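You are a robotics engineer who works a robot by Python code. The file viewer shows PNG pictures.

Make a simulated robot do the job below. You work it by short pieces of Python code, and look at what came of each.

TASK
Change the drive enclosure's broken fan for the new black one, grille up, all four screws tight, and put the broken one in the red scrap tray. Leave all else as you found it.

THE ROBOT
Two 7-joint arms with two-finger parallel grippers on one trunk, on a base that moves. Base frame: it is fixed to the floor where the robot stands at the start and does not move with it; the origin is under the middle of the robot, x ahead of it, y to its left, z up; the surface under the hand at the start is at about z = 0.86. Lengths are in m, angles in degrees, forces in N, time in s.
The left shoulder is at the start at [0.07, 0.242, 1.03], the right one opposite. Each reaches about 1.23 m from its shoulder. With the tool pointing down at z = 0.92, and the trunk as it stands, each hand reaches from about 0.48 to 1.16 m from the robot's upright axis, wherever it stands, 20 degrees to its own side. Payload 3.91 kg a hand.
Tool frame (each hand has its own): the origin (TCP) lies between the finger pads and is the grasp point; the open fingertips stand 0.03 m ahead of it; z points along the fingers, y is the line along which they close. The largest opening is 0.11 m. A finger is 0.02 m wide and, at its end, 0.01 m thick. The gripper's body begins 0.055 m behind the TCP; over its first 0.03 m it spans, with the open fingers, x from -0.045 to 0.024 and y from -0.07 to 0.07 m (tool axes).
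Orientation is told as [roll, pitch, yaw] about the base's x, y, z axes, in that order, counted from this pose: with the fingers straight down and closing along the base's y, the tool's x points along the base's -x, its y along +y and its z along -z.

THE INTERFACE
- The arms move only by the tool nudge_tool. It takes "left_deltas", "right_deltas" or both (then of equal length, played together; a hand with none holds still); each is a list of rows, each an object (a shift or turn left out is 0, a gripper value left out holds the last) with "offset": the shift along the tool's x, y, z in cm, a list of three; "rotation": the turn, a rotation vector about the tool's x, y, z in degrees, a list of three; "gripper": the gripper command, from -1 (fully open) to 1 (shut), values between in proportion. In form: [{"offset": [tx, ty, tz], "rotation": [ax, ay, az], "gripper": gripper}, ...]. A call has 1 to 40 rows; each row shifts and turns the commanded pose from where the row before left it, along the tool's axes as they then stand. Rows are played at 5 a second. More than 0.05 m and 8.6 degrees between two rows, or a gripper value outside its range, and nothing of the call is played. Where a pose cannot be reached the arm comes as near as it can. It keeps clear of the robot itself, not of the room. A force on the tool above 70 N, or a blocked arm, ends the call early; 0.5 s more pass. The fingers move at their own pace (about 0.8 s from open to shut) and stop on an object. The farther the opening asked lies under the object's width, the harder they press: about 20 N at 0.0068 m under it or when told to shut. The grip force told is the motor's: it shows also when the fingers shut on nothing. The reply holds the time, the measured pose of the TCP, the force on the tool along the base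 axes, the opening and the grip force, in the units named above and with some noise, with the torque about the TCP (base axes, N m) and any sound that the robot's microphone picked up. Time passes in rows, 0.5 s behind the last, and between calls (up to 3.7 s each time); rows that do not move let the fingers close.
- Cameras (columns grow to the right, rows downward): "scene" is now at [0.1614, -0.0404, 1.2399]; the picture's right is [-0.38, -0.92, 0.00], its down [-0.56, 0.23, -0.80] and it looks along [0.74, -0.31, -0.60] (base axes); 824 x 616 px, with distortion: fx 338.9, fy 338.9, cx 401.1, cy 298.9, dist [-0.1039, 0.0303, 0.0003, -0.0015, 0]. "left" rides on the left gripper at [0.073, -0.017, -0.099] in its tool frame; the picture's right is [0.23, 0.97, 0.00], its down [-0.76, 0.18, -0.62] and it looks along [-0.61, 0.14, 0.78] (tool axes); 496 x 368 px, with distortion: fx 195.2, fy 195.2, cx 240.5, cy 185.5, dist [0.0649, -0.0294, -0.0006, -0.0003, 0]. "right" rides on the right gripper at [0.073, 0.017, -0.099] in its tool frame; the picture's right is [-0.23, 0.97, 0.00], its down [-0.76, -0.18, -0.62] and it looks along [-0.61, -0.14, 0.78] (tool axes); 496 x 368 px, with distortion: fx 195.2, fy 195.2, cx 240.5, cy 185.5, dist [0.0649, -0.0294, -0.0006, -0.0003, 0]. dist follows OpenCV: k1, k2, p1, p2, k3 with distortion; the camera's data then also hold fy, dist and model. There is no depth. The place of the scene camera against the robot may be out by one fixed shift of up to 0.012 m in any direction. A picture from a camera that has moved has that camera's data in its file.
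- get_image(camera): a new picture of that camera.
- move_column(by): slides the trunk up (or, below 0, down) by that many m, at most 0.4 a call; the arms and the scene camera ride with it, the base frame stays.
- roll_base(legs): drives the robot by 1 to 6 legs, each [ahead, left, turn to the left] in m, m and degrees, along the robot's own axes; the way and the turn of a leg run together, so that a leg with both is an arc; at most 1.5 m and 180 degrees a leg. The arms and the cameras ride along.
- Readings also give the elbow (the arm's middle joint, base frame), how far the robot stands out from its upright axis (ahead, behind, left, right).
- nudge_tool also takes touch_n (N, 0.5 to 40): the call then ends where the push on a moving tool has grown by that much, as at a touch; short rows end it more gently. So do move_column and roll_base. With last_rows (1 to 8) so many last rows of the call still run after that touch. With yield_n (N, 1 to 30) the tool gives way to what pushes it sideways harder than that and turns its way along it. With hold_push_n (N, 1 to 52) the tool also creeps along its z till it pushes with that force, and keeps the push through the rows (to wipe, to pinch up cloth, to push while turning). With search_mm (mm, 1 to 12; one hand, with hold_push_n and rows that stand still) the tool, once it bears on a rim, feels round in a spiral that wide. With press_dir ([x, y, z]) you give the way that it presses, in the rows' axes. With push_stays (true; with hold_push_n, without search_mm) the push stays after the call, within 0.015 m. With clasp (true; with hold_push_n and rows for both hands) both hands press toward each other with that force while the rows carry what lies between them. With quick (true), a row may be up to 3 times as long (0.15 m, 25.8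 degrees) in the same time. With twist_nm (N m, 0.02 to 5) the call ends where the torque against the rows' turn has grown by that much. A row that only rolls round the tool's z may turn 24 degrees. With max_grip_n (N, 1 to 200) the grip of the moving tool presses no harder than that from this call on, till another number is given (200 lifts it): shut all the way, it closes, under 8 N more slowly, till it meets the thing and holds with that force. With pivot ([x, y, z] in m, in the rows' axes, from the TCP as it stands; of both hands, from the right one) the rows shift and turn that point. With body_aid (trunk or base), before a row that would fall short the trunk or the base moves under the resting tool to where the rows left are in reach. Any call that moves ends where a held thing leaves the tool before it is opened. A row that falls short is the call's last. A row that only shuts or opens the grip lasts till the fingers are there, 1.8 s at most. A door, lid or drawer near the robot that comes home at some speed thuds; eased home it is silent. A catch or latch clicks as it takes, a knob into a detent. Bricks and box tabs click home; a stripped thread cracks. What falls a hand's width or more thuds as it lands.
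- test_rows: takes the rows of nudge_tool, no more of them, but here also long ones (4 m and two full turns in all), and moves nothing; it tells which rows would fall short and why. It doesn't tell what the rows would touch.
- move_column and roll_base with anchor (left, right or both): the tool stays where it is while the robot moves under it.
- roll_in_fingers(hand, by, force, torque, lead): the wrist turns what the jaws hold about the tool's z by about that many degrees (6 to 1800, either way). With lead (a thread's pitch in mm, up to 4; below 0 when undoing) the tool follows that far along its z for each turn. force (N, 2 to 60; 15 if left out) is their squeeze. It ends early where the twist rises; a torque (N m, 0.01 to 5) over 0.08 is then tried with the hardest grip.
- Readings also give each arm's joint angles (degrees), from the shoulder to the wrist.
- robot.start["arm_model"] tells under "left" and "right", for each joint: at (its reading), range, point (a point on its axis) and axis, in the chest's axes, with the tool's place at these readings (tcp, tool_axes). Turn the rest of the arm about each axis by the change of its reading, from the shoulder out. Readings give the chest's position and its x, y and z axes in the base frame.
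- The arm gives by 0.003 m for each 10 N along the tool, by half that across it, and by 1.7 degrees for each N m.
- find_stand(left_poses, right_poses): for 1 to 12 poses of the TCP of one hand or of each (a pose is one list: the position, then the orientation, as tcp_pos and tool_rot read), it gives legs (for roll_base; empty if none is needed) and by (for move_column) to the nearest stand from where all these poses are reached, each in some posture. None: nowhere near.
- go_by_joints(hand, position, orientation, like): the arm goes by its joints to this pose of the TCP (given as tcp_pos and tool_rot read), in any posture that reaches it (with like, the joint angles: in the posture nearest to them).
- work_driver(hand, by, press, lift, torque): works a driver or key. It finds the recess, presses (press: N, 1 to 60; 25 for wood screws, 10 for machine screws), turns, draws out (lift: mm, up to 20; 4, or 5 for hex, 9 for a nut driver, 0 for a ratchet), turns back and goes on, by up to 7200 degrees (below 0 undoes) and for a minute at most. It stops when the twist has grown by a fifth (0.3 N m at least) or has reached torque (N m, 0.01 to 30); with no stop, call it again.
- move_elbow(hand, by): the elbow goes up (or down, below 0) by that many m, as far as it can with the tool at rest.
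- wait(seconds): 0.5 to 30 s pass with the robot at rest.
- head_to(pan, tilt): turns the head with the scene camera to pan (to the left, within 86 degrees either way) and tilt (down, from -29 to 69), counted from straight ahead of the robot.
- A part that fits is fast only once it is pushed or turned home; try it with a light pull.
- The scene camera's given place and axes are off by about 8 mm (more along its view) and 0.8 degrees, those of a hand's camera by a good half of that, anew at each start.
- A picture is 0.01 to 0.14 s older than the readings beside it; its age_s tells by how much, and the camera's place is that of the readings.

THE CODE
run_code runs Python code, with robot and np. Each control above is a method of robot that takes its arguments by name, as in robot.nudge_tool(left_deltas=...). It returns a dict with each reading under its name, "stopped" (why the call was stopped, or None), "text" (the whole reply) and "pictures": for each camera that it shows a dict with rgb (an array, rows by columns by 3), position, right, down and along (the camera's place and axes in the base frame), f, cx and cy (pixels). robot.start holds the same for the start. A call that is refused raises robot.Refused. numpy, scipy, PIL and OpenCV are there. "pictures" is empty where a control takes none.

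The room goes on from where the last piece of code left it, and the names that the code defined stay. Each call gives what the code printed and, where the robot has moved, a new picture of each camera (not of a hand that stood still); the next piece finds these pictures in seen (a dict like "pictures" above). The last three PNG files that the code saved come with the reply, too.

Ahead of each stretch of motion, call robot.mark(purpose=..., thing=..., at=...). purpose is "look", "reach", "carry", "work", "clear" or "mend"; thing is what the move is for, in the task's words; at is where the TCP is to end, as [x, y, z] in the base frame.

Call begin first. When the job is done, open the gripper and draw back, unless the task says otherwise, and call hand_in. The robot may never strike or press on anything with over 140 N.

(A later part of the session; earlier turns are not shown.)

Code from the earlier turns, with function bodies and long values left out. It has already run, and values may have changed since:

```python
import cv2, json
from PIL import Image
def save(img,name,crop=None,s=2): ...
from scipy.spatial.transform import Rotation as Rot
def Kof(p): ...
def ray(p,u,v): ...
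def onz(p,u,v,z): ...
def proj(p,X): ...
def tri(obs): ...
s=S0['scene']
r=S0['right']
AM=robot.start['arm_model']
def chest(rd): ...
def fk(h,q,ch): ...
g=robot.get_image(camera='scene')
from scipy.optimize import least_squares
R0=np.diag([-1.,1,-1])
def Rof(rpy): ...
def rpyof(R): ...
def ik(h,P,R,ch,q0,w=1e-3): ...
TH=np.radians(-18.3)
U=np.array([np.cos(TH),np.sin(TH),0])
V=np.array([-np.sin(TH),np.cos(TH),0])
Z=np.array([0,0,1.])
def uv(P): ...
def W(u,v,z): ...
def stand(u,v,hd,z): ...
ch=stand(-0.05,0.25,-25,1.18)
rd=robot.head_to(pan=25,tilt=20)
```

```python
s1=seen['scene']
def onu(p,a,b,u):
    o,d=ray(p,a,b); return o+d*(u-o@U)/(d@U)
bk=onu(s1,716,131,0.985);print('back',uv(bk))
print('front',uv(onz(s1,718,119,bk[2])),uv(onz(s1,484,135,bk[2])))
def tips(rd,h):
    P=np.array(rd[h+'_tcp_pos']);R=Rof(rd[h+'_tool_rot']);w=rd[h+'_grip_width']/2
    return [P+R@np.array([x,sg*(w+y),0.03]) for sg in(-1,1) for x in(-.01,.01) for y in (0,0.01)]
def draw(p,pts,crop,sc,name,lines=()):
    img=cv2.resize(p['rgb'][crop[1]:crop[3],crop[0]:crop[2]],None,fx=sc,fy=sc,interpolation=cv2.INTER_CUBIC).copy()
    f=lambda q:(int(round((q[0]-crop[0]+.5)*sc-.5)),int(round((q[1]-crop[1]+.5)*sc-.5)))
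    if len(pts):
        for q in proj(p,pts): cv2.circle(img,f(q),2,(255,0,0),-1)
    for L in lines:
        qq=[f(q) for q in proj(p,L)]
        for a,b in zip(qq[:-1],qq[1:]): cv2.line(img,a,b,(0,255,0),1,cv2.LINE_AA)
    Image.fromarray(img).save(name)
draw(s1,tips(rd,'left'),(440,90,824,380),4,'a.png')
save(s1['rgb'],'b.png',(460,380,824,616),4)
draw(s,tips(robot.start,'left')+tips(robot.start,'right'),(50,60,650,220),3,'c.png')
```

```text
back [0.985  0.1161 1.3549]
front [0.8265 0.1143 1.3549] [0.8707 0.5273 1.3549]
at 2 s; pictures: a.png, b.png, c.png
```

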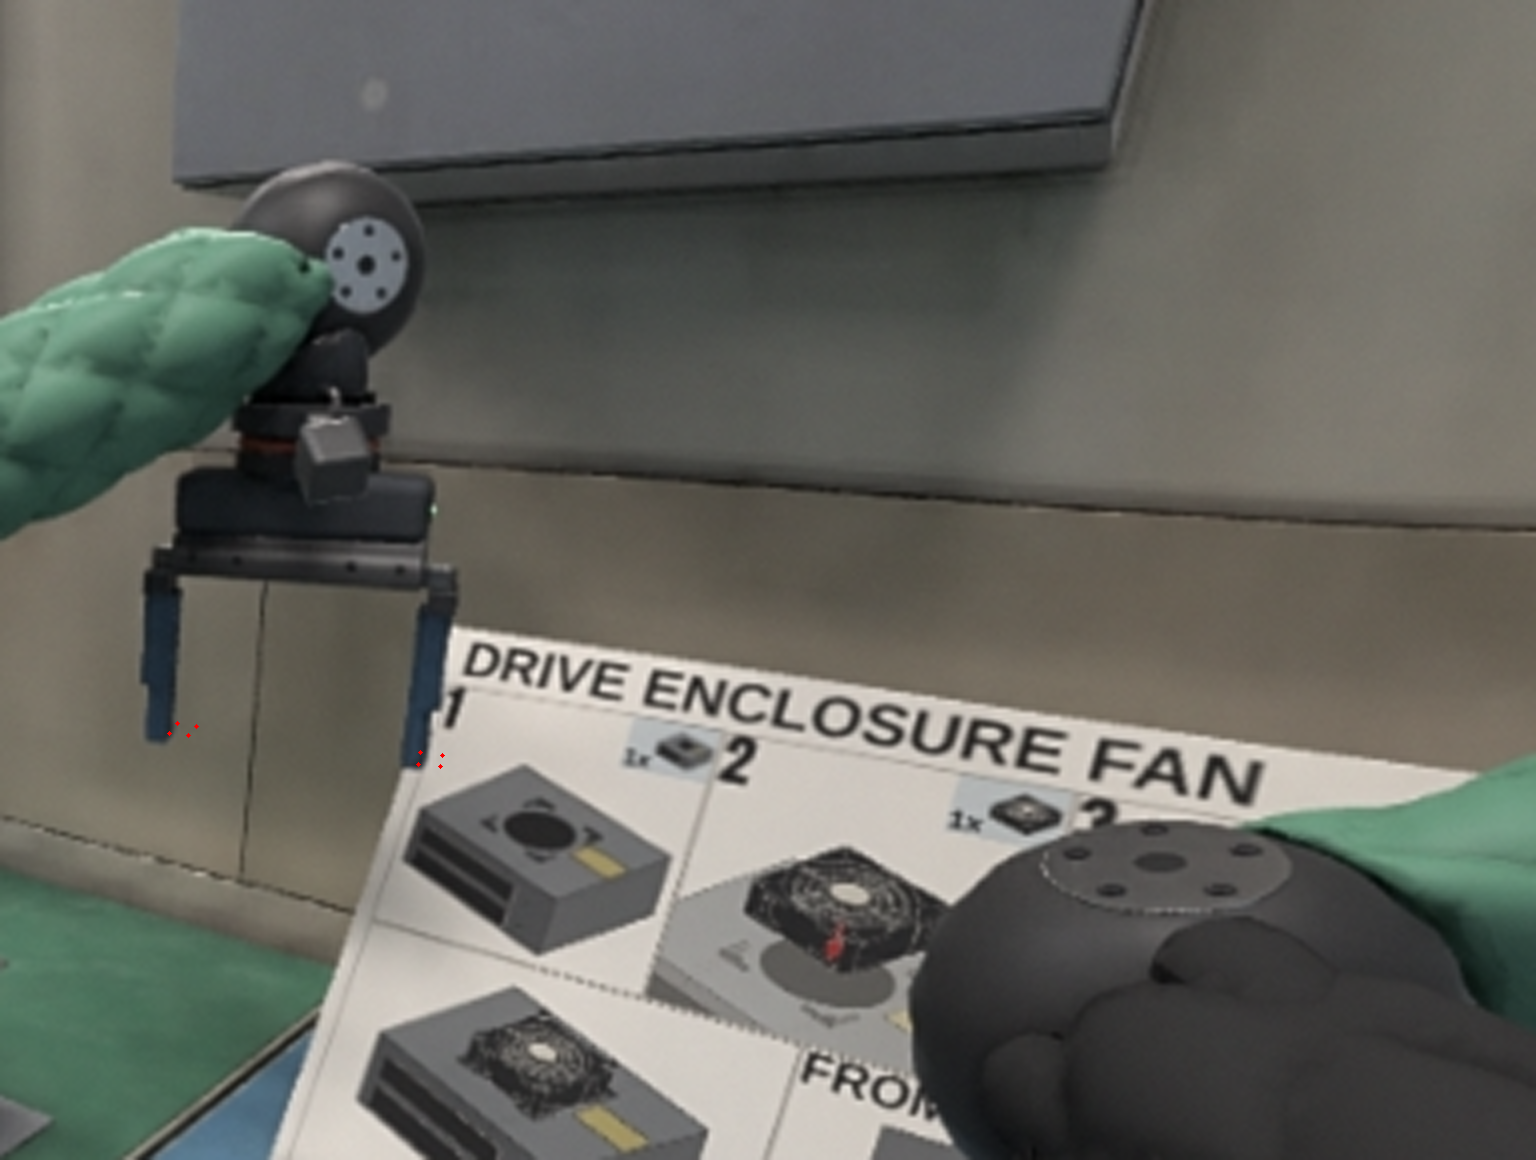

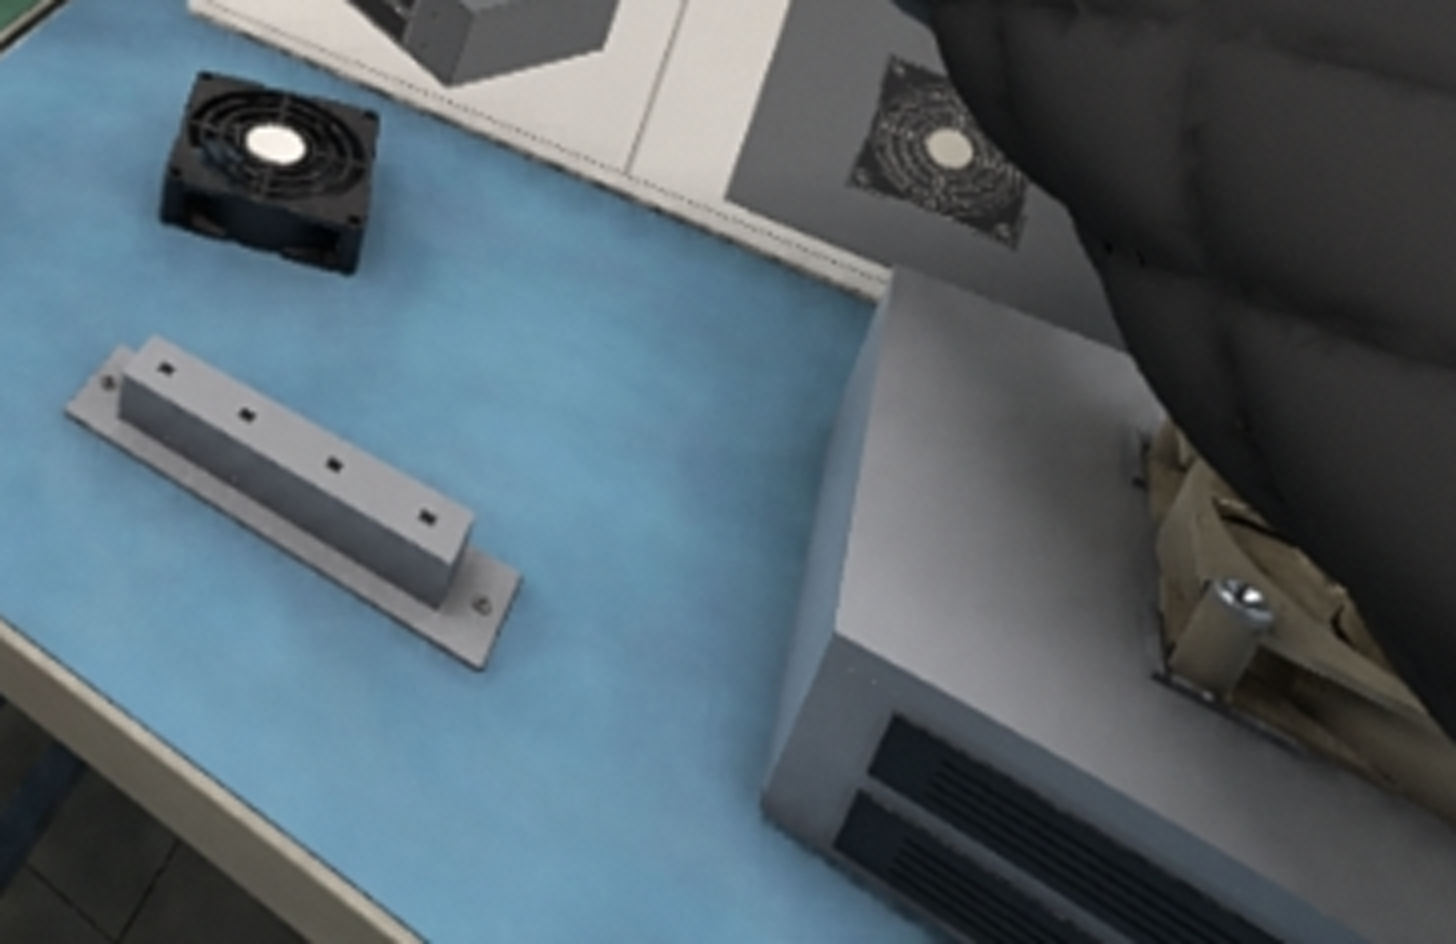

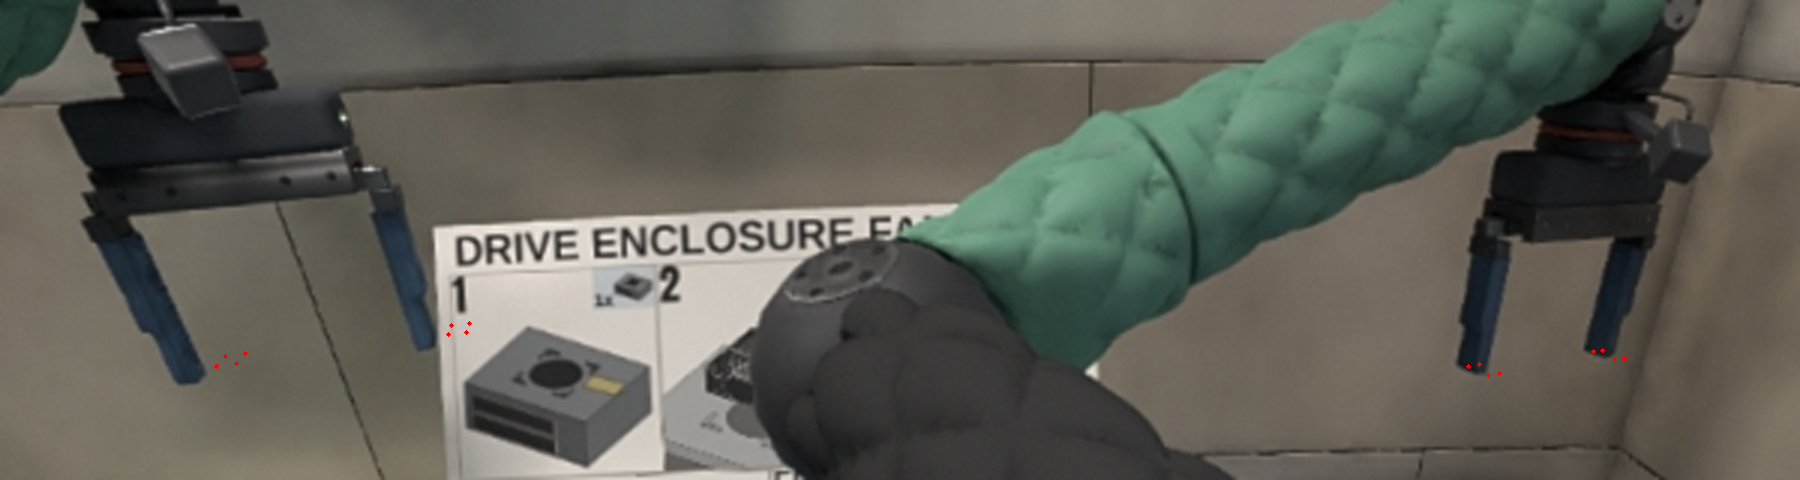

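```python
from scipy.spatial.transform import Slerp
last=rd
def upd(x):
    global last
    if 'left_tcp_pos' in x: last=x
    return x
def pose(h,x=None):
    x=x or last
    return np.array(x[h+'_tcp_pos'],float),Rof(x[h+'_tool_rot'])
def gval(w): return float(np.clip(1-w/0.055,-1,1))
def path(P0,R0_,wps,n=None,smooth=3):
    """wps: list of (P,R,v[,w]); v m/s, w deg/s. returns list of poses, one per row"""
    Ps=[P0];Rs=[R0_];T=[0]
    for wp in wps:
        P,R,v=wp[:3];w=wp[3] if len(wp)>3 else 38
        R=Rs[-1] if R is None else R;P=Ps[-1] if P is None else np.array(P,float)
        d=np.linalg.norm(P-Ps[-1]);a=np.degrees(Rot.from_matrix(R@Rs[-1].T).magnitude())
        T.append(T[-1]+max(d/v,a/w,1e-3)*5);Ps.append(P);Rs.append(R)
    T=np.array(T);m=int(np.ceil(T[-1]-1e-6)) if n is None else n-(smooth-1)
    m=max(m,1)
    sl=Slerp(T,Rot.from_matrix(np.array(Rs)));Ps=np.array(Ps)
    out=[]
    for i in range(1,m+smooth):
        t=np.clip((i-np.arange(smooth))/m,0,1)*T[-1]
        p=np.mean([[np.interp(tt,T,Ps[:,k]) for k in range(3)] for tt in t],0)
        out.append((p,sl(t).mean().as_matrix()))
    return out
def rows_of(P,R,poses,grip=None):
    rows=[]
    for i,(p,r_) in enumerate(poses):
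        row={'offset':[float(a) for a in R.T@(p-P)*100],'rotation':[float(a) for a in np.degrees(Rot.from_matrix(R.T@r_).as_rotvec())]}
        if grip is not None and i in grip: row['gripper']=grip[i]
        rows.append(row);P,R=p,r_
    return rows
def plan(left=None,right=None,gl=None,gr=None,smooth=3):
    W_={h:w for h,w in(('left',left),('right',right)) if w}
    n=max(len(path(*pose(h),w,smooth=smooth)) for h,w in W_.items())
    kw={}
    for h,w in W_.items():
        kw[h+'_deltas']=rows_of(*pose(h),path(*pose(h),w,n=n,smooth=smooth),gl if h=='left' else gr)
    return kw
def show(x,hs=('left','right')):
    print('t',x.get('t'),'stopped',x.get('stopped'))
    for h in hs:
        print(h,'uv',uv(x[h+'_tcp_pos']),'rot',x[h+'_tool_rot'],'F',x[h+'_ft_force'],'T',x[h+'_torque'],'w',x[h+'_grip_width'],x[h+'_grip_force'],'q',x[h+'_joint angles'],'elb',uv(x[h+'_elbow']).round(3))
    known=('t:','left_','right_','trunk travel','robot x','stands out','chest ','head pan')
    for ln in x['text'].split('\n'):
        if not ln.startswith(known): print('  >',ln)
def run(kw,hs=('left','right'),**o):
    x=upd(robot.nudge_tool(**kw,**o));show(x,hs);return x
kw=plan(left=[([0.58,0.2,1.07],Rof([0,0,-50]),0.2)],gl={0:gval(0.06)})
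print(len(kw['left_deltas']),robot.test_rows(**kw)['text'])
```

```text
9 every row is in reach
at 2 s; pictures: scene
```

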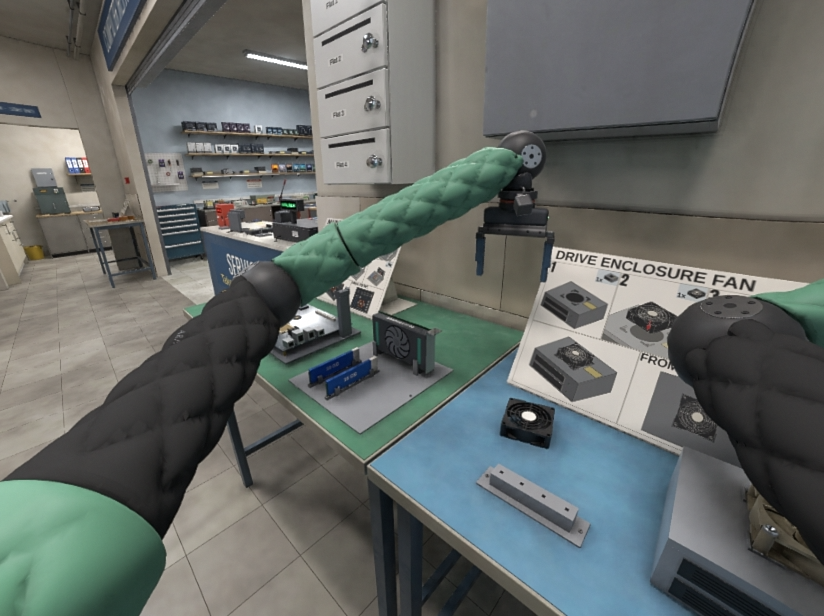

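```python
robot.mark(purpose='reach',thing='screwdriver (left hand to where it will take it)',at=[0.58,0.2,1.07])
run(kw)
robot.mark(purpose='reach',thing='screwdriver (stand square to the fan table)',at=[float(a) for a in W(0.624,-0.351,1.058)])
x=upd(robot.roll_base(legs=[[0,0.287,-18.5]]));show(x);print(x['robot x, y, heading'])
if not x['stopped']:
    robot.mark(purpose='reach',thing='screwdriver (trunk to working height)',at=[float(a) for a in W(0.624,-0.351,1.23)])
    x=upd(robot.move_column(by=0.18));show(x)
    x=upd(robot.head_to(pan=-25,tilt=38));print(x['chest position'],x['chest axes'],x['robot x, y, heading'])
```

```text
t 4.4 stopped None
left uv [0.4869 0.37   1.0693] rot [0.2, 0.2, -49.7] F [0.2, -0.4, -0.4] T [-0.02, -0.01, 0.0] w 0.0602 0.0 q [105.0, 53.0, -77.9, 124.6, 111.0, -104.2, 25.3] elb [0.184 0.748 1.13 ]
right uv [ 0.8371 -0.386   1.0583] rot [0.0, 0.1, 0.0] F [-0.2, 0.4, 0.2] T [0.0, -0.01, 0.0] w 0.1101 0.0 q [95.9, -12.5, 72.4, 97.3, 82.0, 107.8, 93.0] elb [0.623 0.037 1.096]
  > left joints allow a turn about the tool's z of: [200.0, -150.0]
t 6.7 stopped None
left uv [0.535  0.4741 1.0696] rot [0.4, 0.2, -68.4] F [-0.5, -0.9, 0.4] T [0.02, 0.0, -0.03] w 0.0602 0.2 q [105.1, 52.8, -78.0, 124.6, 111.0, -104.2, 25.4] elb [0.37  0.929 1.13 ]
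right uv [ 0.6269 -0.3571  1.0562] rot [0.0, 0.1, -18.6] F [0.0, 0.3, -0.2] T [0.03, -0.01, -0.02] w 0.1101 0.0 q [95.9, -12.3, 72.5, 97.3, 82.1, 107.8, 93.0] elb [0.555 0.113 1.097]
[0.0498, 0.2777, -18.5]
t 9.6 stopped None
left uv [0.5347 0.4753 1.2489] rot [0.2, 0.2, -68.4] F [1.1, -0.2, -0.9] T [0.0, 0.02, -0.02] w 0.0602 0.0 q [105.0, 53.0, -77.7, 124.8, 111.1, -104.3, 25.5] elb [0.367 0.931 1.308]
right uv [ 0.6275 -0.3533  1.2368] rot [0.0, 0.1, -18.5] F [-0.2, -0.4, 0.8] T [-0.03, -0.03, 0.0] w 0.1101 0.1 q [95.9, -12.4, 72.3, 97.4, 82.0, 107.9, 92.9] elb [0.558 0.115 1.275]
[0.0572, 0.2766, 1.2089] [[0.9481, -0.3179, -0.0098], [0.3179, 0.9481, -0.0013], [0.0097, -0.0019, 1.0]] [0.0496, 0.2773, -18.5]
at 11 s; pictures: scene, right, left
```

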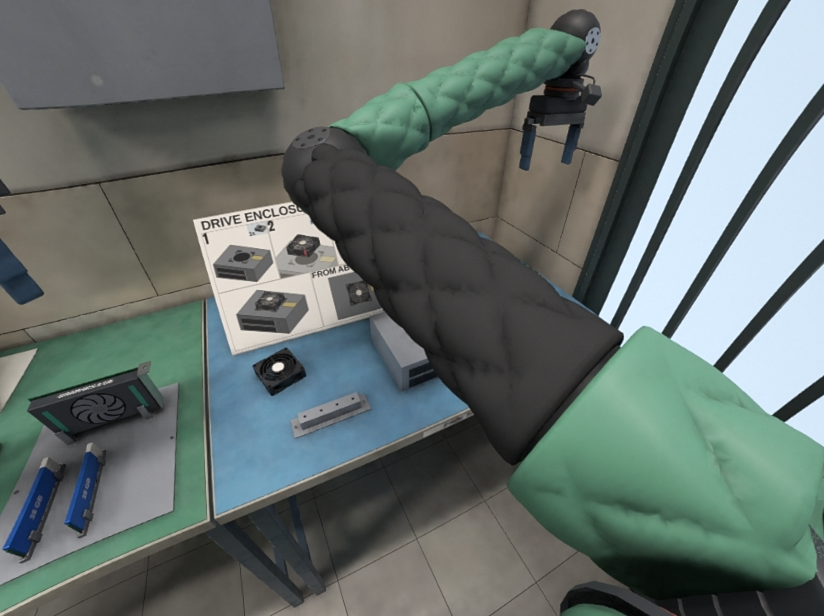

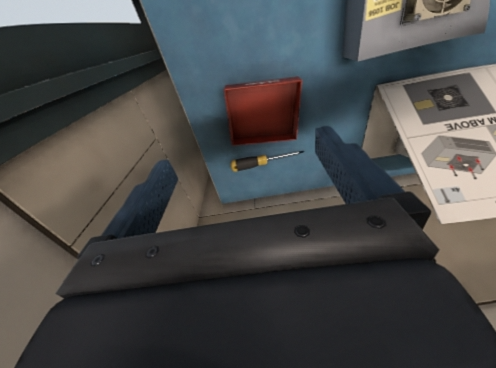

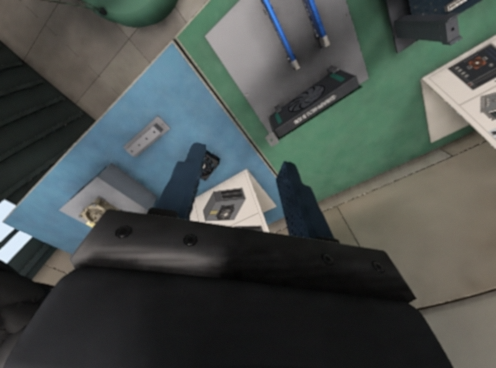

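```python
r2=seen['right'];s2=seen['scene'];l2=seen['left']
save(r2['rgb'],'a.png',(200,0,496,230),5)
for n,a,b in [('butt',(206.5,97.5),(231,166.5)),('collar',(281.5,105),(267,160)),('tip',(347.5,111.5),(305,152.5)),('trayc',(225,33),(233,143.5)),('trayc2',(359.5,70),(297,140))]:
    X,e=tri([(r,*a),(r2,*b)]);print(n,uv(X),np.round(e,4))
ch=chest(last)
def sim(h,q,poses,ch):
    out=[]
    for P,R in poses:
        q,e=ik(h,P,R,ch,q);out.append((q,e,uv(fk(h,q,ch)[2][3])))
    return out
def Rax(x,z):
    x=np.array(x,float);z=np.array(z,float);z/=np.linalg.norm(z);x=x-z*(x@z);x/=np.linalg.norm(x);return np.stack([x,np.cross(z,x),z],1)
a_=np.cos(np.radians(40))*U+np.sin(np.radians(40))*V
for yaw,xs,q0 in[(72,1,[73,44,-68,63,-106,93,99]),(-108,-1,[77,45,-77,63,-100,89,-81]),(72,1,[77,45,-77,63,80,-89,-81]),(-108,-1,[72,44,-68,63,74,-93,99])]:
    P=W(0.84,-0.356,0.893);R=Rof([0,0,yaw]);q,e=ik('right',P,R,ch,q0)
    ps=path(P,R,[(P+[0,0,0.1],R,0.2),(W(0.47,0.12,1.12),Rax(xs*Z,a_),0.2)])
    o=sim('right',q,ps,ch)
    print(yaw,len(ps))
    for q,e,el in o[::4]+o[-1:]: print('   ',q.round(0),round(e,3),el.round(2))
```

```text
butt [ 0.843  -0.4328  0.8708] [0.0004 0.0004]
collar [ 0.8416 -0.3304  0.8769] [0. 0.]
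tip [ 0.8482 -0.2287  0.8643] [0.0022 0.0022]
trayc [ 0.7729 -0.4091  0.8767] [0.0011 0.0011]
trayc2 [ 0.7932 -0.2519  0.8912] [0.0008 0.0008]
72 24
    [  69.   55.  -66.   66. -103.   90.   98.] 0.0 [ 0.34 -0.39  1.1 ]
    [  72.   61.  -65.   81. -105.   91.   99.] 0.0 [ 0.3  -0.42  1.13]
    [  67.   71.  -65.  109. -117.   75.   99.] 0.0 [ 0.22 -0.46  1.15]
    [  64.   78.  -66.  129. -137.   62.   99.] 0.0 [ 0.16 -0.48  1.16]
    [  59.   80.  -67.  143. -162.   50.   99.] 0.0 [ 0.14 -0.49  1.16]
    [   4.   25.    7.  144. -115.   56.   -3.] 0.317 [ 0.09 -0.19  0.72]
    [  3.  36.  -2. 144. -99.  38. -23.] 0.403 [ 0.08 -0.28  0.77]
-108 24
    [ 74.  56. -76.  66. -98.  87. -82.] 0.0 [ 0.34 -0.39  1.13]
    [  78.   62.  -75.   81. -101.   88.  -80.] 0.0 [ 0.3  -0.43  1.16]
    [  75.   72.  -75.  109. -116.   73.  -79.] 0.0 [ 0.22 -0.47  1.17]
    [  72.   78.  -75.  129. -137.   60.  -79.] 0.0 [ 0.16 -0.49  1.18]
    [  68.   81.  -77.  143. -163.   50.  -79.] 0.0 [ 0.14 -0.49  1.17]
    [   2.   41.    0.  144. -118.   41. -172.] 0.316 [ 0.08 -0.32  0.81]
    [  15.   66.  -26.  144. -121.    5. -172.] 0.402 [ 0.11 -0.45  0.99]
72 24
    [ 74.  56. -76.  66.  82. -87. -82.] 0.0 [ 0.34 -0.39  1.13]
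    [ 78.  62. -75.  81.  79. -88. -80.] 0.0 [ 0.3  -0.43  1.16]
    [ 75.  72. -75. 109.  64. -73. -79.] 0.0 [ 0.22 -0.47  1.17]
    [ 72.  78. -75. 129.  43. -60. -79.] 0.0 [ 0.16 -0.48  1.18]
    [ 68.  81. -77. 143.  17. -50. -79.] 0.0 [ 0.14 -0.49  1.17]
    [  11.   69.  -20.  144.   28.  -18. -127.] 0.316 [ 0.1  -0.46  1.02]
    [  19.   69.  -31.  144.   21.   -3. -133.] 0.402 [ 0.12 -0.46  1.02]
-108 24
    [ 68.  55. -66.  66.  77. -90.  98.] 0.0 [ 0.34 -0.39  1.1 ]
    [ 71.  61. -65.  81.  75. -91.  99.] 0.0 [ 0.3  -0.42  1.13]
    [ 67.  71. -64. 109.  63. -75.  99.] 0.0 [ 0.22 -0.46  1.15]
    [ 63.  78. -65. 129.  43. -62.  99.] 0.0 [ 0.16 -0.48  1.16]
    [ 59.  80. -67. 143.  18. -50.  99.] 0.0 [ 0.14 -0.49  1.16]
    [ 11.  69. -20. 144.  28. -18.  53.] 0.316 [ 0.1  -0.46  1.02]
    [ 19.  69. -31. 144.  21.  -3.  47.] 0.402 [ 0.12 -0.46  1.02]
at 11 s; pictures: a.png
```

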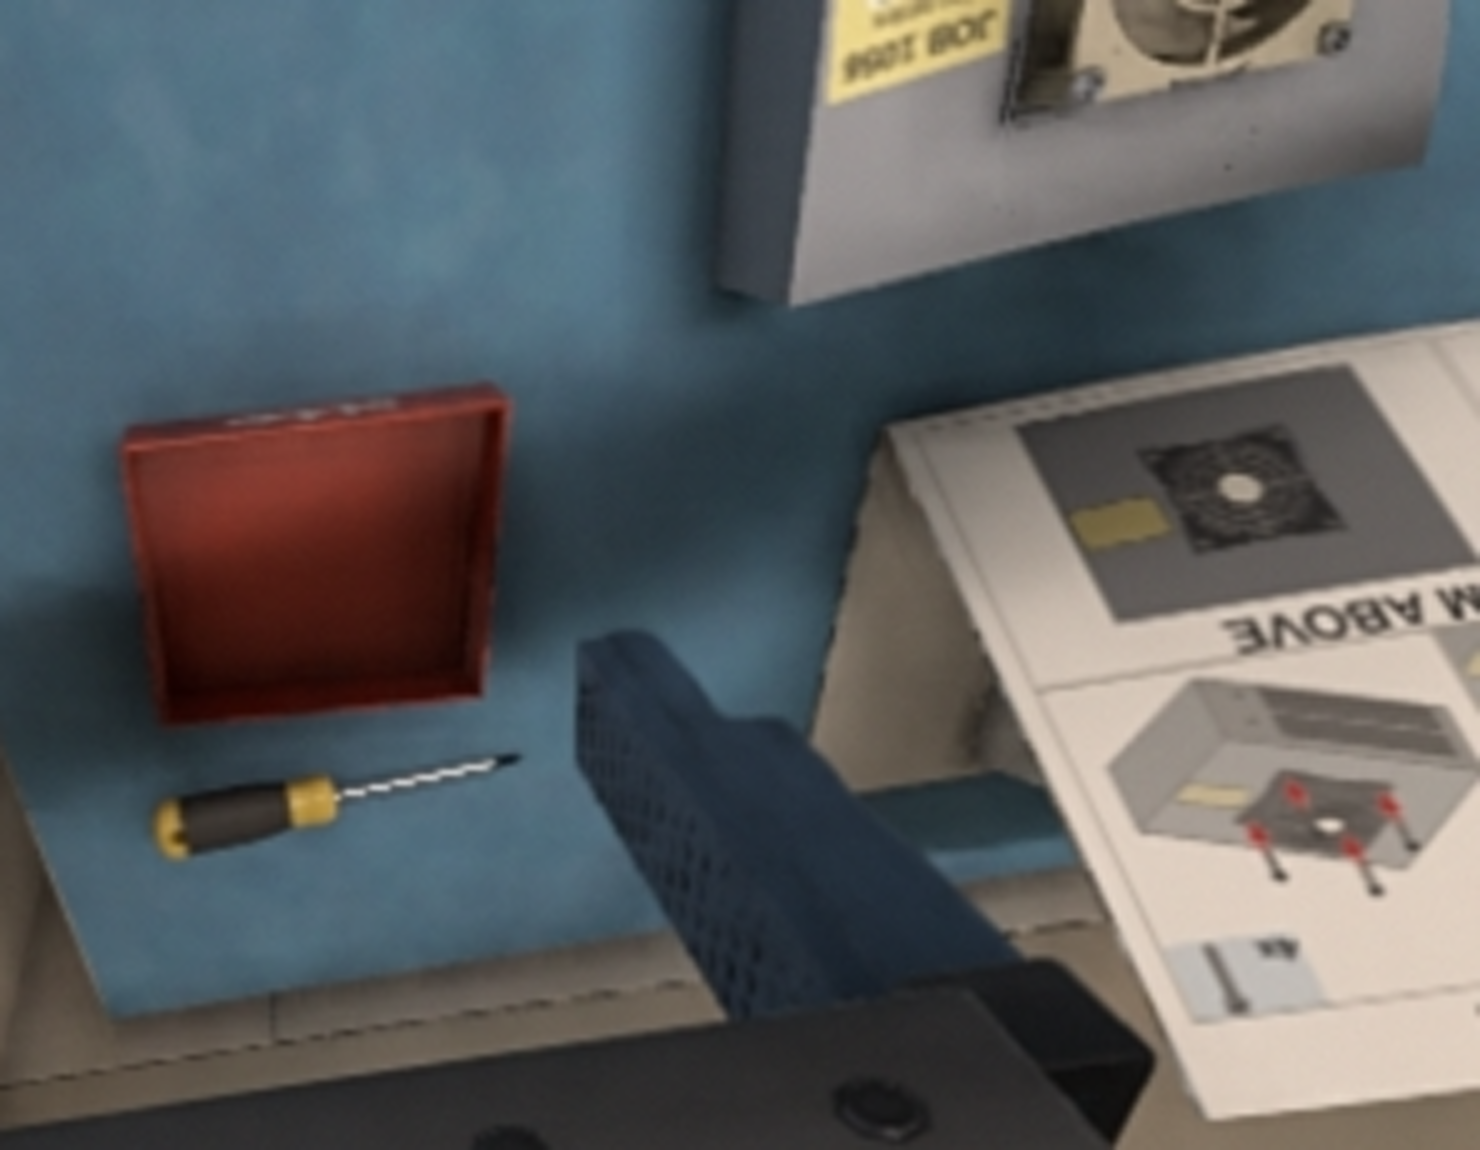

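```python
for ang,tilt,Ph in[(25,0,W(0.67,0.14,1.12)),(25,20,W(0.64,0.14,1.10)),(50,25,W(0.62,0.16,1.10))]:
  ah=np.cos(np.radians(ang))*U+np.sin(np.radians(ang))*V
  a_=ah*np.cos(np.radians(tilt))-Z*np.sin(np.radians(tilt))
  for yaw,xs,q0 in[(72,1,[73,44,-68,63,-106,93,99]),(-108,-1,[77,45,-77,63,-100,89,-81])]:
    P=W(0.843,-0.34,0.893);R=Rof([0,0,yaw]);q,e=ik('right',P,R,ch,q0)
    ps=path(P,R,[(P+[0,0,0.1],R,0.2),(Ph,Rax(xs*Z,a_),0.2)])
    o=sim('right',q,ps,ch)
    print(ang,tilt,yaw,len(ps))
    for q,e,el in o[::5]+o[-1:]: print('   ',q.round(0),round(e,3),el.round(2))
```

```text
25 0 72 23
    [  69.   55.  -67.   67. -103.   90.   99.] 0.0 [ 0.34 -0.39  1.1 ]
    [  72.   60.  -66.   86. -110.   89.  101.] 0.0 [ 0.31 -0.42  1.13]
    [  70.   65.  -68.  112. -132.   75.  100.] 0.0 [ 0.27 -0.44  1.13]
    [  67.   64.  -71.  127. -159.   65.   96.] 0.0 [ 0.28 -0.43  1.12]
    [  19.   16.  -10.  133. -161.   60.   13.] 0.0 [ 0.23 -0.11  0.73]
    [  20.   18.  -13.  133. -159.   55.   10.] 0.0 [ 0.23 -0.12  0.74]
25 0 -108 23
    [ 74.  56. -76.  67. -98.  87. -80.] 0.0 [ 0.35 -0.39  1.13]
    [  79.   61.  -75.   86. -106.   85.  -78.] 0.0 [ 0.31 -0.42  1.16]
    [  77.   66.  -77.  112. -130.   73.  -77.] 0.0 [ 0.27 -0.44  1.16]
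    [  75.   65.  -80.  127. -159.   63.  -80.] 0.0 [ 0.28 -0.44  1.15]
    [  19.   16.  -10.  133. -161.   60. -167.] 0.0 [ 0.23 -0.11  0.73]
    [  20.   18.  -13.  133. -159.   55. -170.] 0.0 [ 0.23 -0.12  0.74]
25 20 72 22
    [  69.   55.  -67.   67. -103.   90.   99.] 0.0 [ 0.34 -0.39  1.1 ]
    [  72.   60.  -66.   86. -108.   90.   98.] 0.0 [ 0.31 -0.42  1.13]
    [  70.   65.  -67.  112. -124.   78.   93.] 0.0 [ 0.27 -0.44  1.14]
    [  69.   64.  -70.  128. -143.   68.   83.] 0.0 [ 0.28 -0.43  1.13]
    [  70.   59.  -74.  136. -158.   57.   69.] 0.0 [ 0.32 -0.41  1.12]
    [  70.   59.  -74.  136. -159.   56.   67.] 0.0 [ 0.32 -0.41  1.11]
25 20 -108 22
    [ 74.  56. -76.  67. -98.  87. -80.] 0.0 [ 0.35 -0.39  1.13]
    [  78.   61.  -75.   86. -104.   87.  -81.] 0.0 [ 0.31 -0.42  1.16]
    [  78.   66.  -77.  112. -122.   75.  -85.] 0.0 [ 0.27 -0.44  1.17]
    [  77.   65.  -79.  128. -143.   65.  -94.] 0.0 [ 0.28 -0.44  1.16]
    [  77.   60.  -82.  136. -159.   56. -107.] 0.0 [ 0.32 -0.41  1.15]
    [  77.   60.  -82.  136. -160.   55. -108.] 0.0 [ 0.32 -0.41  1.15]
50 25 72 24
    [  69.   55.  -67.   67. -103.   90.   99.] 0.0 [ 0.34 -0.39  1.1 ]
    [  71.   61.  -65.   85. -105.   89.   96.] 0.0 [ 0.31 -0.42  1.13]
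    [  68.   66.  -65.  109. -115.   73.   84.] 0.0 [ 0.26 -0.45  1.13]
    [  66.   68.  -65.  124. -124.   57.   68.] 0.0 [ 0.25 -0.45  1.13]
    [  67.   64.  -68.  132. -128.   42.   45.] 0.0 [ 0.27 -0.44  1.12]
    [  69.   61.  -71.  133. -126.   37.   32.] 0.0 [ 0.3  -0.42  1.12]
50 25 -108 24
    [ 74.  56. -76.  67. -98.  87. -80.] 0.0 [ 0.35 -0.39  1.13]
    [  78.   62.  -75.   85. -102.   86.  -84.] 0.0 [ 0.31 -0.42  1.16]
    [  76.   68.  -74.  109. -113.   70.  -95.] 0.0 [ 0.26 -0.45  1.16]
    [  74.   69.  -75.  124. -124.   54. -110.] 0.0 [ 0.25 -0.45  1.16]
    [  75.   65.  -77.  132. -129.   39. -132.] 0.0 [ 0.28 -0.44  1.15]
    [  77.   62.  -79.  133. -128.   34. -144.] 0.0 [ 0.3  -0.43  1.15]
at 11 s; pictures: none, as the robot has not moved
```

```python
P=W(0.843,-0.343,1.0);rp=[0,0,72.5]
q,e=ik('right',P,Rof(rp),ch,[80,55,-75,70,-103,90,99]);print(q,e,uv(fk('right',q,ch)[2][3]))
robot.mark(purpose='reach',thing='screwdriver',at=[float(a) for a in P])
try:
    x=upd(robot.go_by_joints(hand='right',position=[float(a) for a in P],orientation=rp,like=[float(a) for a in q]));show(x)
except robot.Refused as ex: print('refused',ex)
```

```text
[ 79.1818  56.6791 -74.1984  68.3039 -97.9205  94.0949  99.5083] 1.1540673163698594e-07 [ 0.3462 -0.3959  1.1595]
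t 14.3 stopped stopped (right hand): the arm was blocked (forearm on something outside); the commanded pose is now the measured one
left uv [0.5343 0.4771 1.2501] rot [0.3, -0.1, -68.2] F [0.3, -0.2, -0.7] T [0.02, 0.04, -0.01] w 0.0602 0.0 q [105.0, 52.7, -77.8, 124.8, 111.1, -104.3, 25.8] elb [0.37  0.93  1.309]
right uv [ 0.5545 -0.4738  1.3142] rot [-42.8, 74.5, -37.7] F [4.4, 40.1, -11.4] T [0.82, -0.35, -0.64] w 0.0979 0.0 q [69.8, 6.1, 44.9, 82.8, 44.6, 95.7, 61.0] elb [ 0.537 -0.05   1.048]
  > the right forearm leant on something, up to 46 N
  > stops so far: 1
  > stopped (right hand): the arm was blocked (forearm on something outside); the commanded pose is now the measured one
at 14 s; pictures: scene, right, left
```

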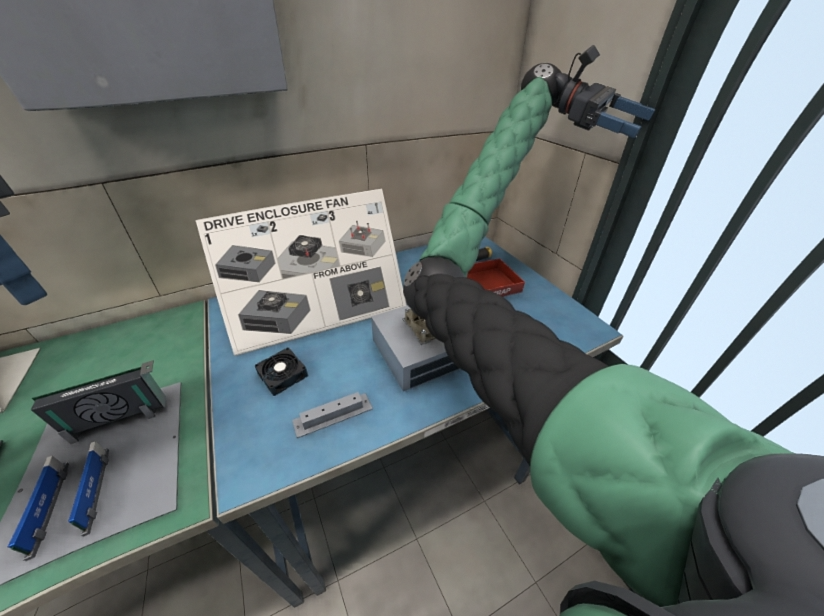

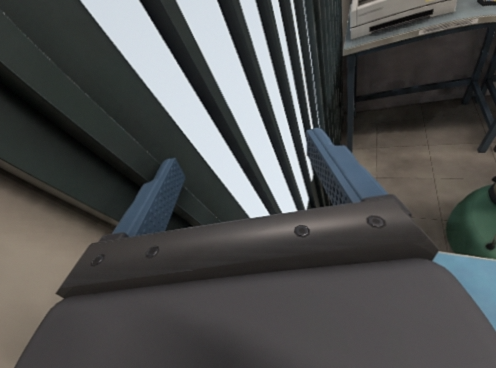

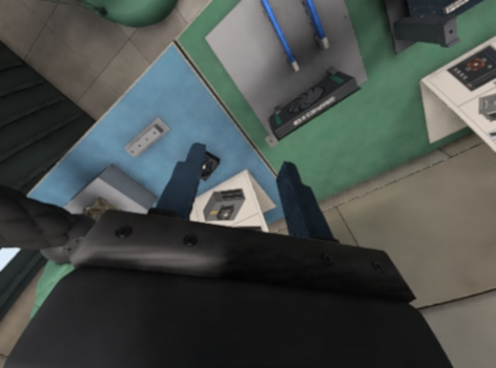

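```python
print(last['text'])
P,R=pose('right');print('axes uv',uv(R.T));print(uv(tips(last,'right')))
print(uv(last['right_ft_force']))
s3=seen['scene'];r3=seen['right'];l3=seen['left']
save(s3['rgb'],'a.png',(480,0,824,380),4)
save(s3['rgb'],'b.png',(190,180,530,400),4)
print(uv(fk('right',last['right_joint angles'],chest(last))[2]))
```

```text
t: 14.3
left_tcp_pos: [0.6571, 0.2852, 1.2501]
left_tool_rot: [0.3, -0.1, -68.2]
left_ft_force: [0.3, -0.2, -0.7]
left_torque: [0.02, 0.04, -0.01]
left_grip_width: 0.0602
left_grip_force: 0.0
left_joint angles: [105.0, 52.7, -77.8, 124.8, 111.1, -104.3, 25.8]
left_elbow: [0.6433, 0.7668, 1.3091]
right_tcp_pos: [0.3777, -0.624, 1.3142]
right_tool_rot: [-42.8, 74.5, -37.7]
right_ft_force: [4.4, 40.1, -11.4]
right_torque: [0.82, -0.35, -0.64]
right_grip_width: 0.0979
right_grip_force: 0.0
right_joint angles: [69.8, 6.1, 44.9, 82.8, 44.6, 95.7, 61.0]
right_elbow: [0.4937, -0.2162, 1.0477]
the right forearm leant on something, up to 46 N
trunk travel left (down, up): [-0.656, 0.284]
robot x, y, heading: [0.0495, 0.2776, -18.5]
stands out: [0.838, 0.27, 0.743, 0.819]
chest position: [0.0575, 0.2811, 1.2093]
chest axes: [[0.9481, -0.3177, -0.0087], [0.3177, 0.9482, -0.0052], [0.0099, 0.0022, 0.9999]]
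head pan, tilt: [-25.1, 38.1]
stops so far: 1
stopped (right hand): the arm was blocked (forearm on something outside); the commanded pose is now the measured one
axes uv [[-0.2521  0.0888  0.9636]
 [-0.3738  0.9095 -0.1816]
 [-0.8926 -0.406  -0.1961]]
[[ 0.5486 -0.5314  1.3076]
 [ 0.5523 -0.5405  1.3094]
 [ 0.5435 -0.5297  1.3268]
 [ 0.5473 -0.5388  1.3287]
 [ 0.512  -0.4424  1.2898]
 [ 0.5082 -0.4333  1.288 ]
 [ 0.5069 -0.4406  1.3091]
 [ 0.5032 -0.4315  1.3073]]
[ -8.4136  39.4535 -11.4   ]
[[ 0.024   0.1288  1.211 ]
 [ 0.0237  0.0421  1.2115]
 [ 0.1752  0.024   1.1562]
 [ 0.535  -0.0441  1.0531]
 [ 0.6141 -0.158   1.1407]
 [ 0.7109 -0.3982  1.3601]
 [ 0.6621 -0.4205  1.3488]]
at 14 s; pictures: a.png, b.png
```

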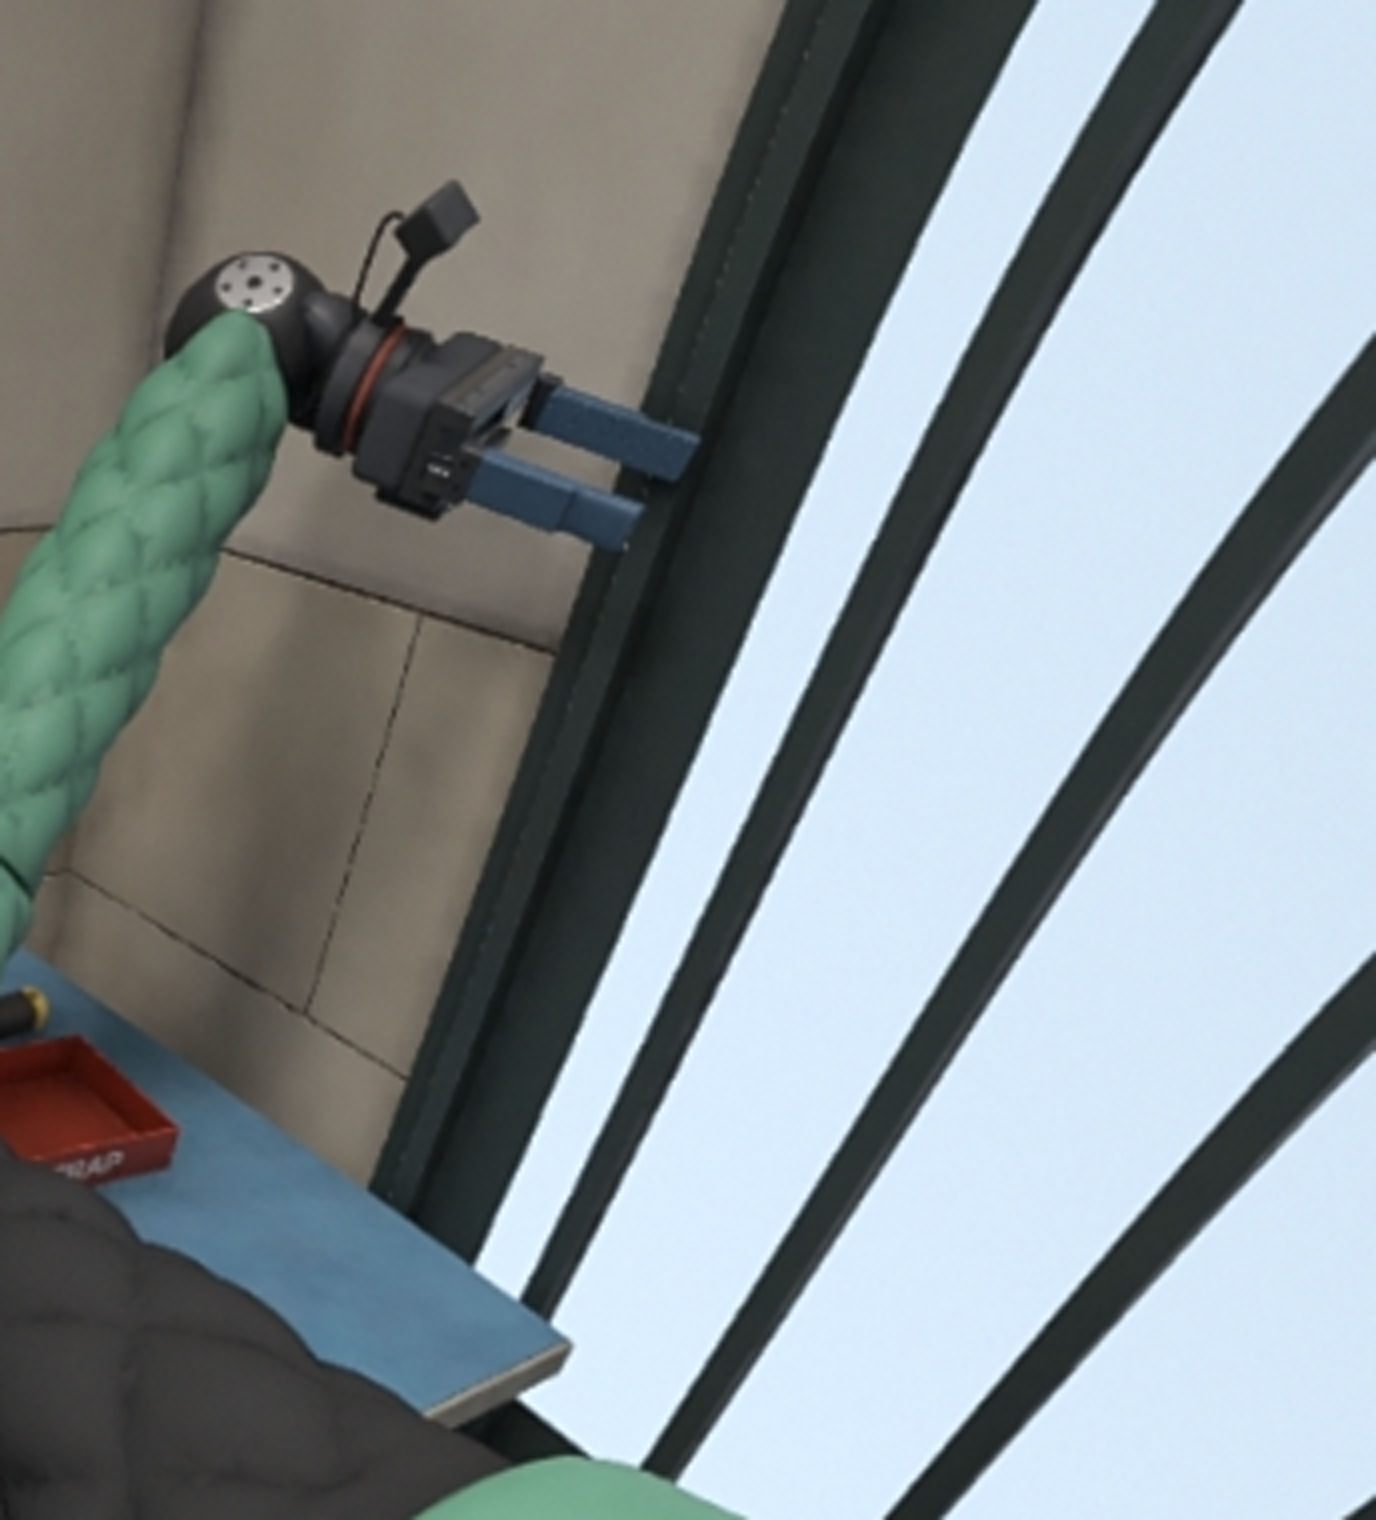

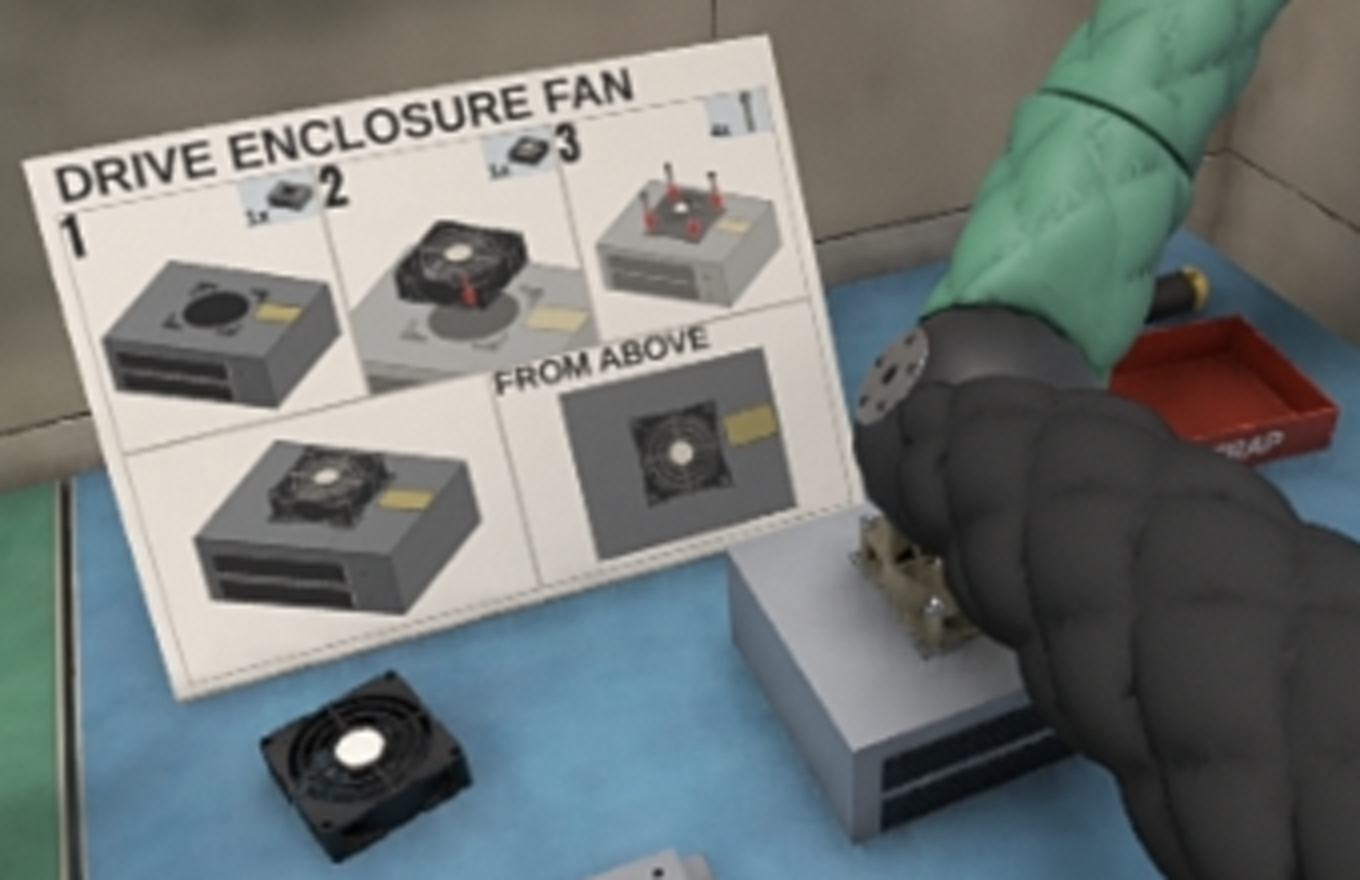

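```python
P,R=pose('right')
Pn=P+W(0.03,0.08,0.03)
kw=plan(right=[(Pn,R,0.12)])
print(robot.test_rows(**kw)['text'])
robot.mark(purpose='mend',thing='right hand off the door frame',at=[float(a) for a in Pn])
run(kw,('right',))
ch=chest(last)
HP=np.array([[x,y,z] for x in(-.045,.024) for y in(-.075,.075) for z in(-.055,-.11)]+[[0,-.065,.03],[0,.065,.03],[.095,.017,-.11]])
def body(h,q,ch):
    P,R,pts=fk(h,q,ch)
    C=[pts[3]]+[pts[3]+(pts[5]-pts[3])*t for t in(.25,.5,.75,1)]+[pts[1]+(pts[3]-pts[1])*.7]
    return uv(np.vstack([C,P+HP@R.T])),np.r_[.06,.055,.05,.045,.045,.07,np.full(len(HP),.005)],P
def boxd(X,lo,hi): return np.linalg.norm(np.maximum(np.maximum(lo-X,X-hi),0),axis=1)
def clear(h,q,ch,other=True):
    X,rad,P=body(h,q,ch)
    D=[X[:,1]+0.54,0.985-X[:,0],boxd(X,np.array([.82,.1,1.35]),np.array([1,.55,2.2])),boxd(X,np.array([.76,-.13,.8]),np.array([1,.37,1.12])),boxd(X,np.array([.46,-.17,.8]),np.array([.69,.08,.97])),boxd(X,np.array([.38,-.6,0]),np.array([1,1.3,.89]))]
    if other: D.append(boxd(X,np.array([.42,.36,1.2]),np.array([.65,.9,1.5])))
    return (np.array(D)-rad).min(1),P
def leg(h,qa,qb,ch,n=12):
    cs=[];Ps=[]
    for t in np.linspace(0,1,n):
        c,P=clear(h,qa+(qb-qa)*t,ch);cs.append(c);Ps.append(P)
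    Ps=np.array(Ps);d=Ps[-1]-Ps[0];tt=np.clip((Ps-Ps[0])@d/(d@d),0,1)
    dev=np.linalg.norm(Ps-Ps[0]-tt[:,None]*d,axis=1).max();sink=min(Ps[0,2],Ps[-1,2])-Ps[:,2].min()
    return np.array(cs),dev,sink,Ps
qa=np.array(last['right_joint angles'])
Pf=W(0.843,-0.343,1.0)
qB,e=ik('right',Pf,Rof([0,0,72.5]),ch,[80,55,-75,70,80,-90,-80]);print(qB,e)
qB2,e=ik('right',Pf,Rof([0,0,-107.5]),ch,[80,55,-75,70,80,-90,98]);print(qB2,e)
for qb in(qB,qB2):
    cs,dev,sink,Ps=leg('right',qa,qb,ch);print(cs.min(0),dev,sink);print(uv(Ps).round(2))
```

```text
every row is in reach
t 18.6 stopped None
right uv [ 0.5847 -0.4048  1.3417] rot [-50.0, 74.0, -44.2] F [-0.2, 0.4, 0.7] T [-0.04, 0.03, 0.02] w 0.1103 0.1 q [70.2, 1.7, 40.3, 84.5, 40.7, 98.6, 59.8] elb [ 0.544 -0.003  1.055]
  > right joints allow a turn about the tool's z of: [120.0, -310.0]
  > stops so far: 1
[ 79.6531  57.0558 -75.1001  68.5874  82.5483 -93.7448 -80.3365] 8.33923039200923e-08
[ 79.6178  57.0701 -75.0448  68.605   82.5249 -93.7635  99.6599] 7.63412221829123e-08
[ 0.0481 -0.103   0.1243  0.0347  0.0248  0.075   0.296 ] 0.5438845965276908 0.0
[[ 0.57 -0.4   1.35]
 [ 0.6  -0.42  1.47]
 [ 0.64 -0.4   1.59]
 [ 0.71 -0.34  1.67]
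 [ 0.79 -0.26  1.71]
 [ 0.87 -0.18  1.7 ]
 [ 0.95 -0.12  1.62]
 [ 1.01 -0.1   1.51]
 [ 1.03 -0.12  1.36]
 [ 1.01 -0.17  1.22]
 [ 0.94 -0.25  1.09]
 [ 0.84 -0.34  1.  ]]
[ 0.0537 -0.0892  0.1493  0.0446  0.0248  0.075   0.296 ] 0.5436139500144173 0.0
[[ 0.57 -0.4   1.35]
 [ 0.6  -0.42  1.47]
 [ 0.64 -0.4   1.59]
 [ 0.71 -0.34  1.67]
 [ 0.79 -0.26  1.71]
 [ 0.87 -0.18  1.7 ]
 [ 0.95 -0.12  1.62]
 [ 1.01 -0.1   1.51]
 [ 1.03 -0.12  1.36]
 [ 1.01 -0.17  1.22]
 [ 0.94 -0.25  1.09]
 [ 0.84 -0.34  1.  ]]
at 19 s; pictures: scene, right
```

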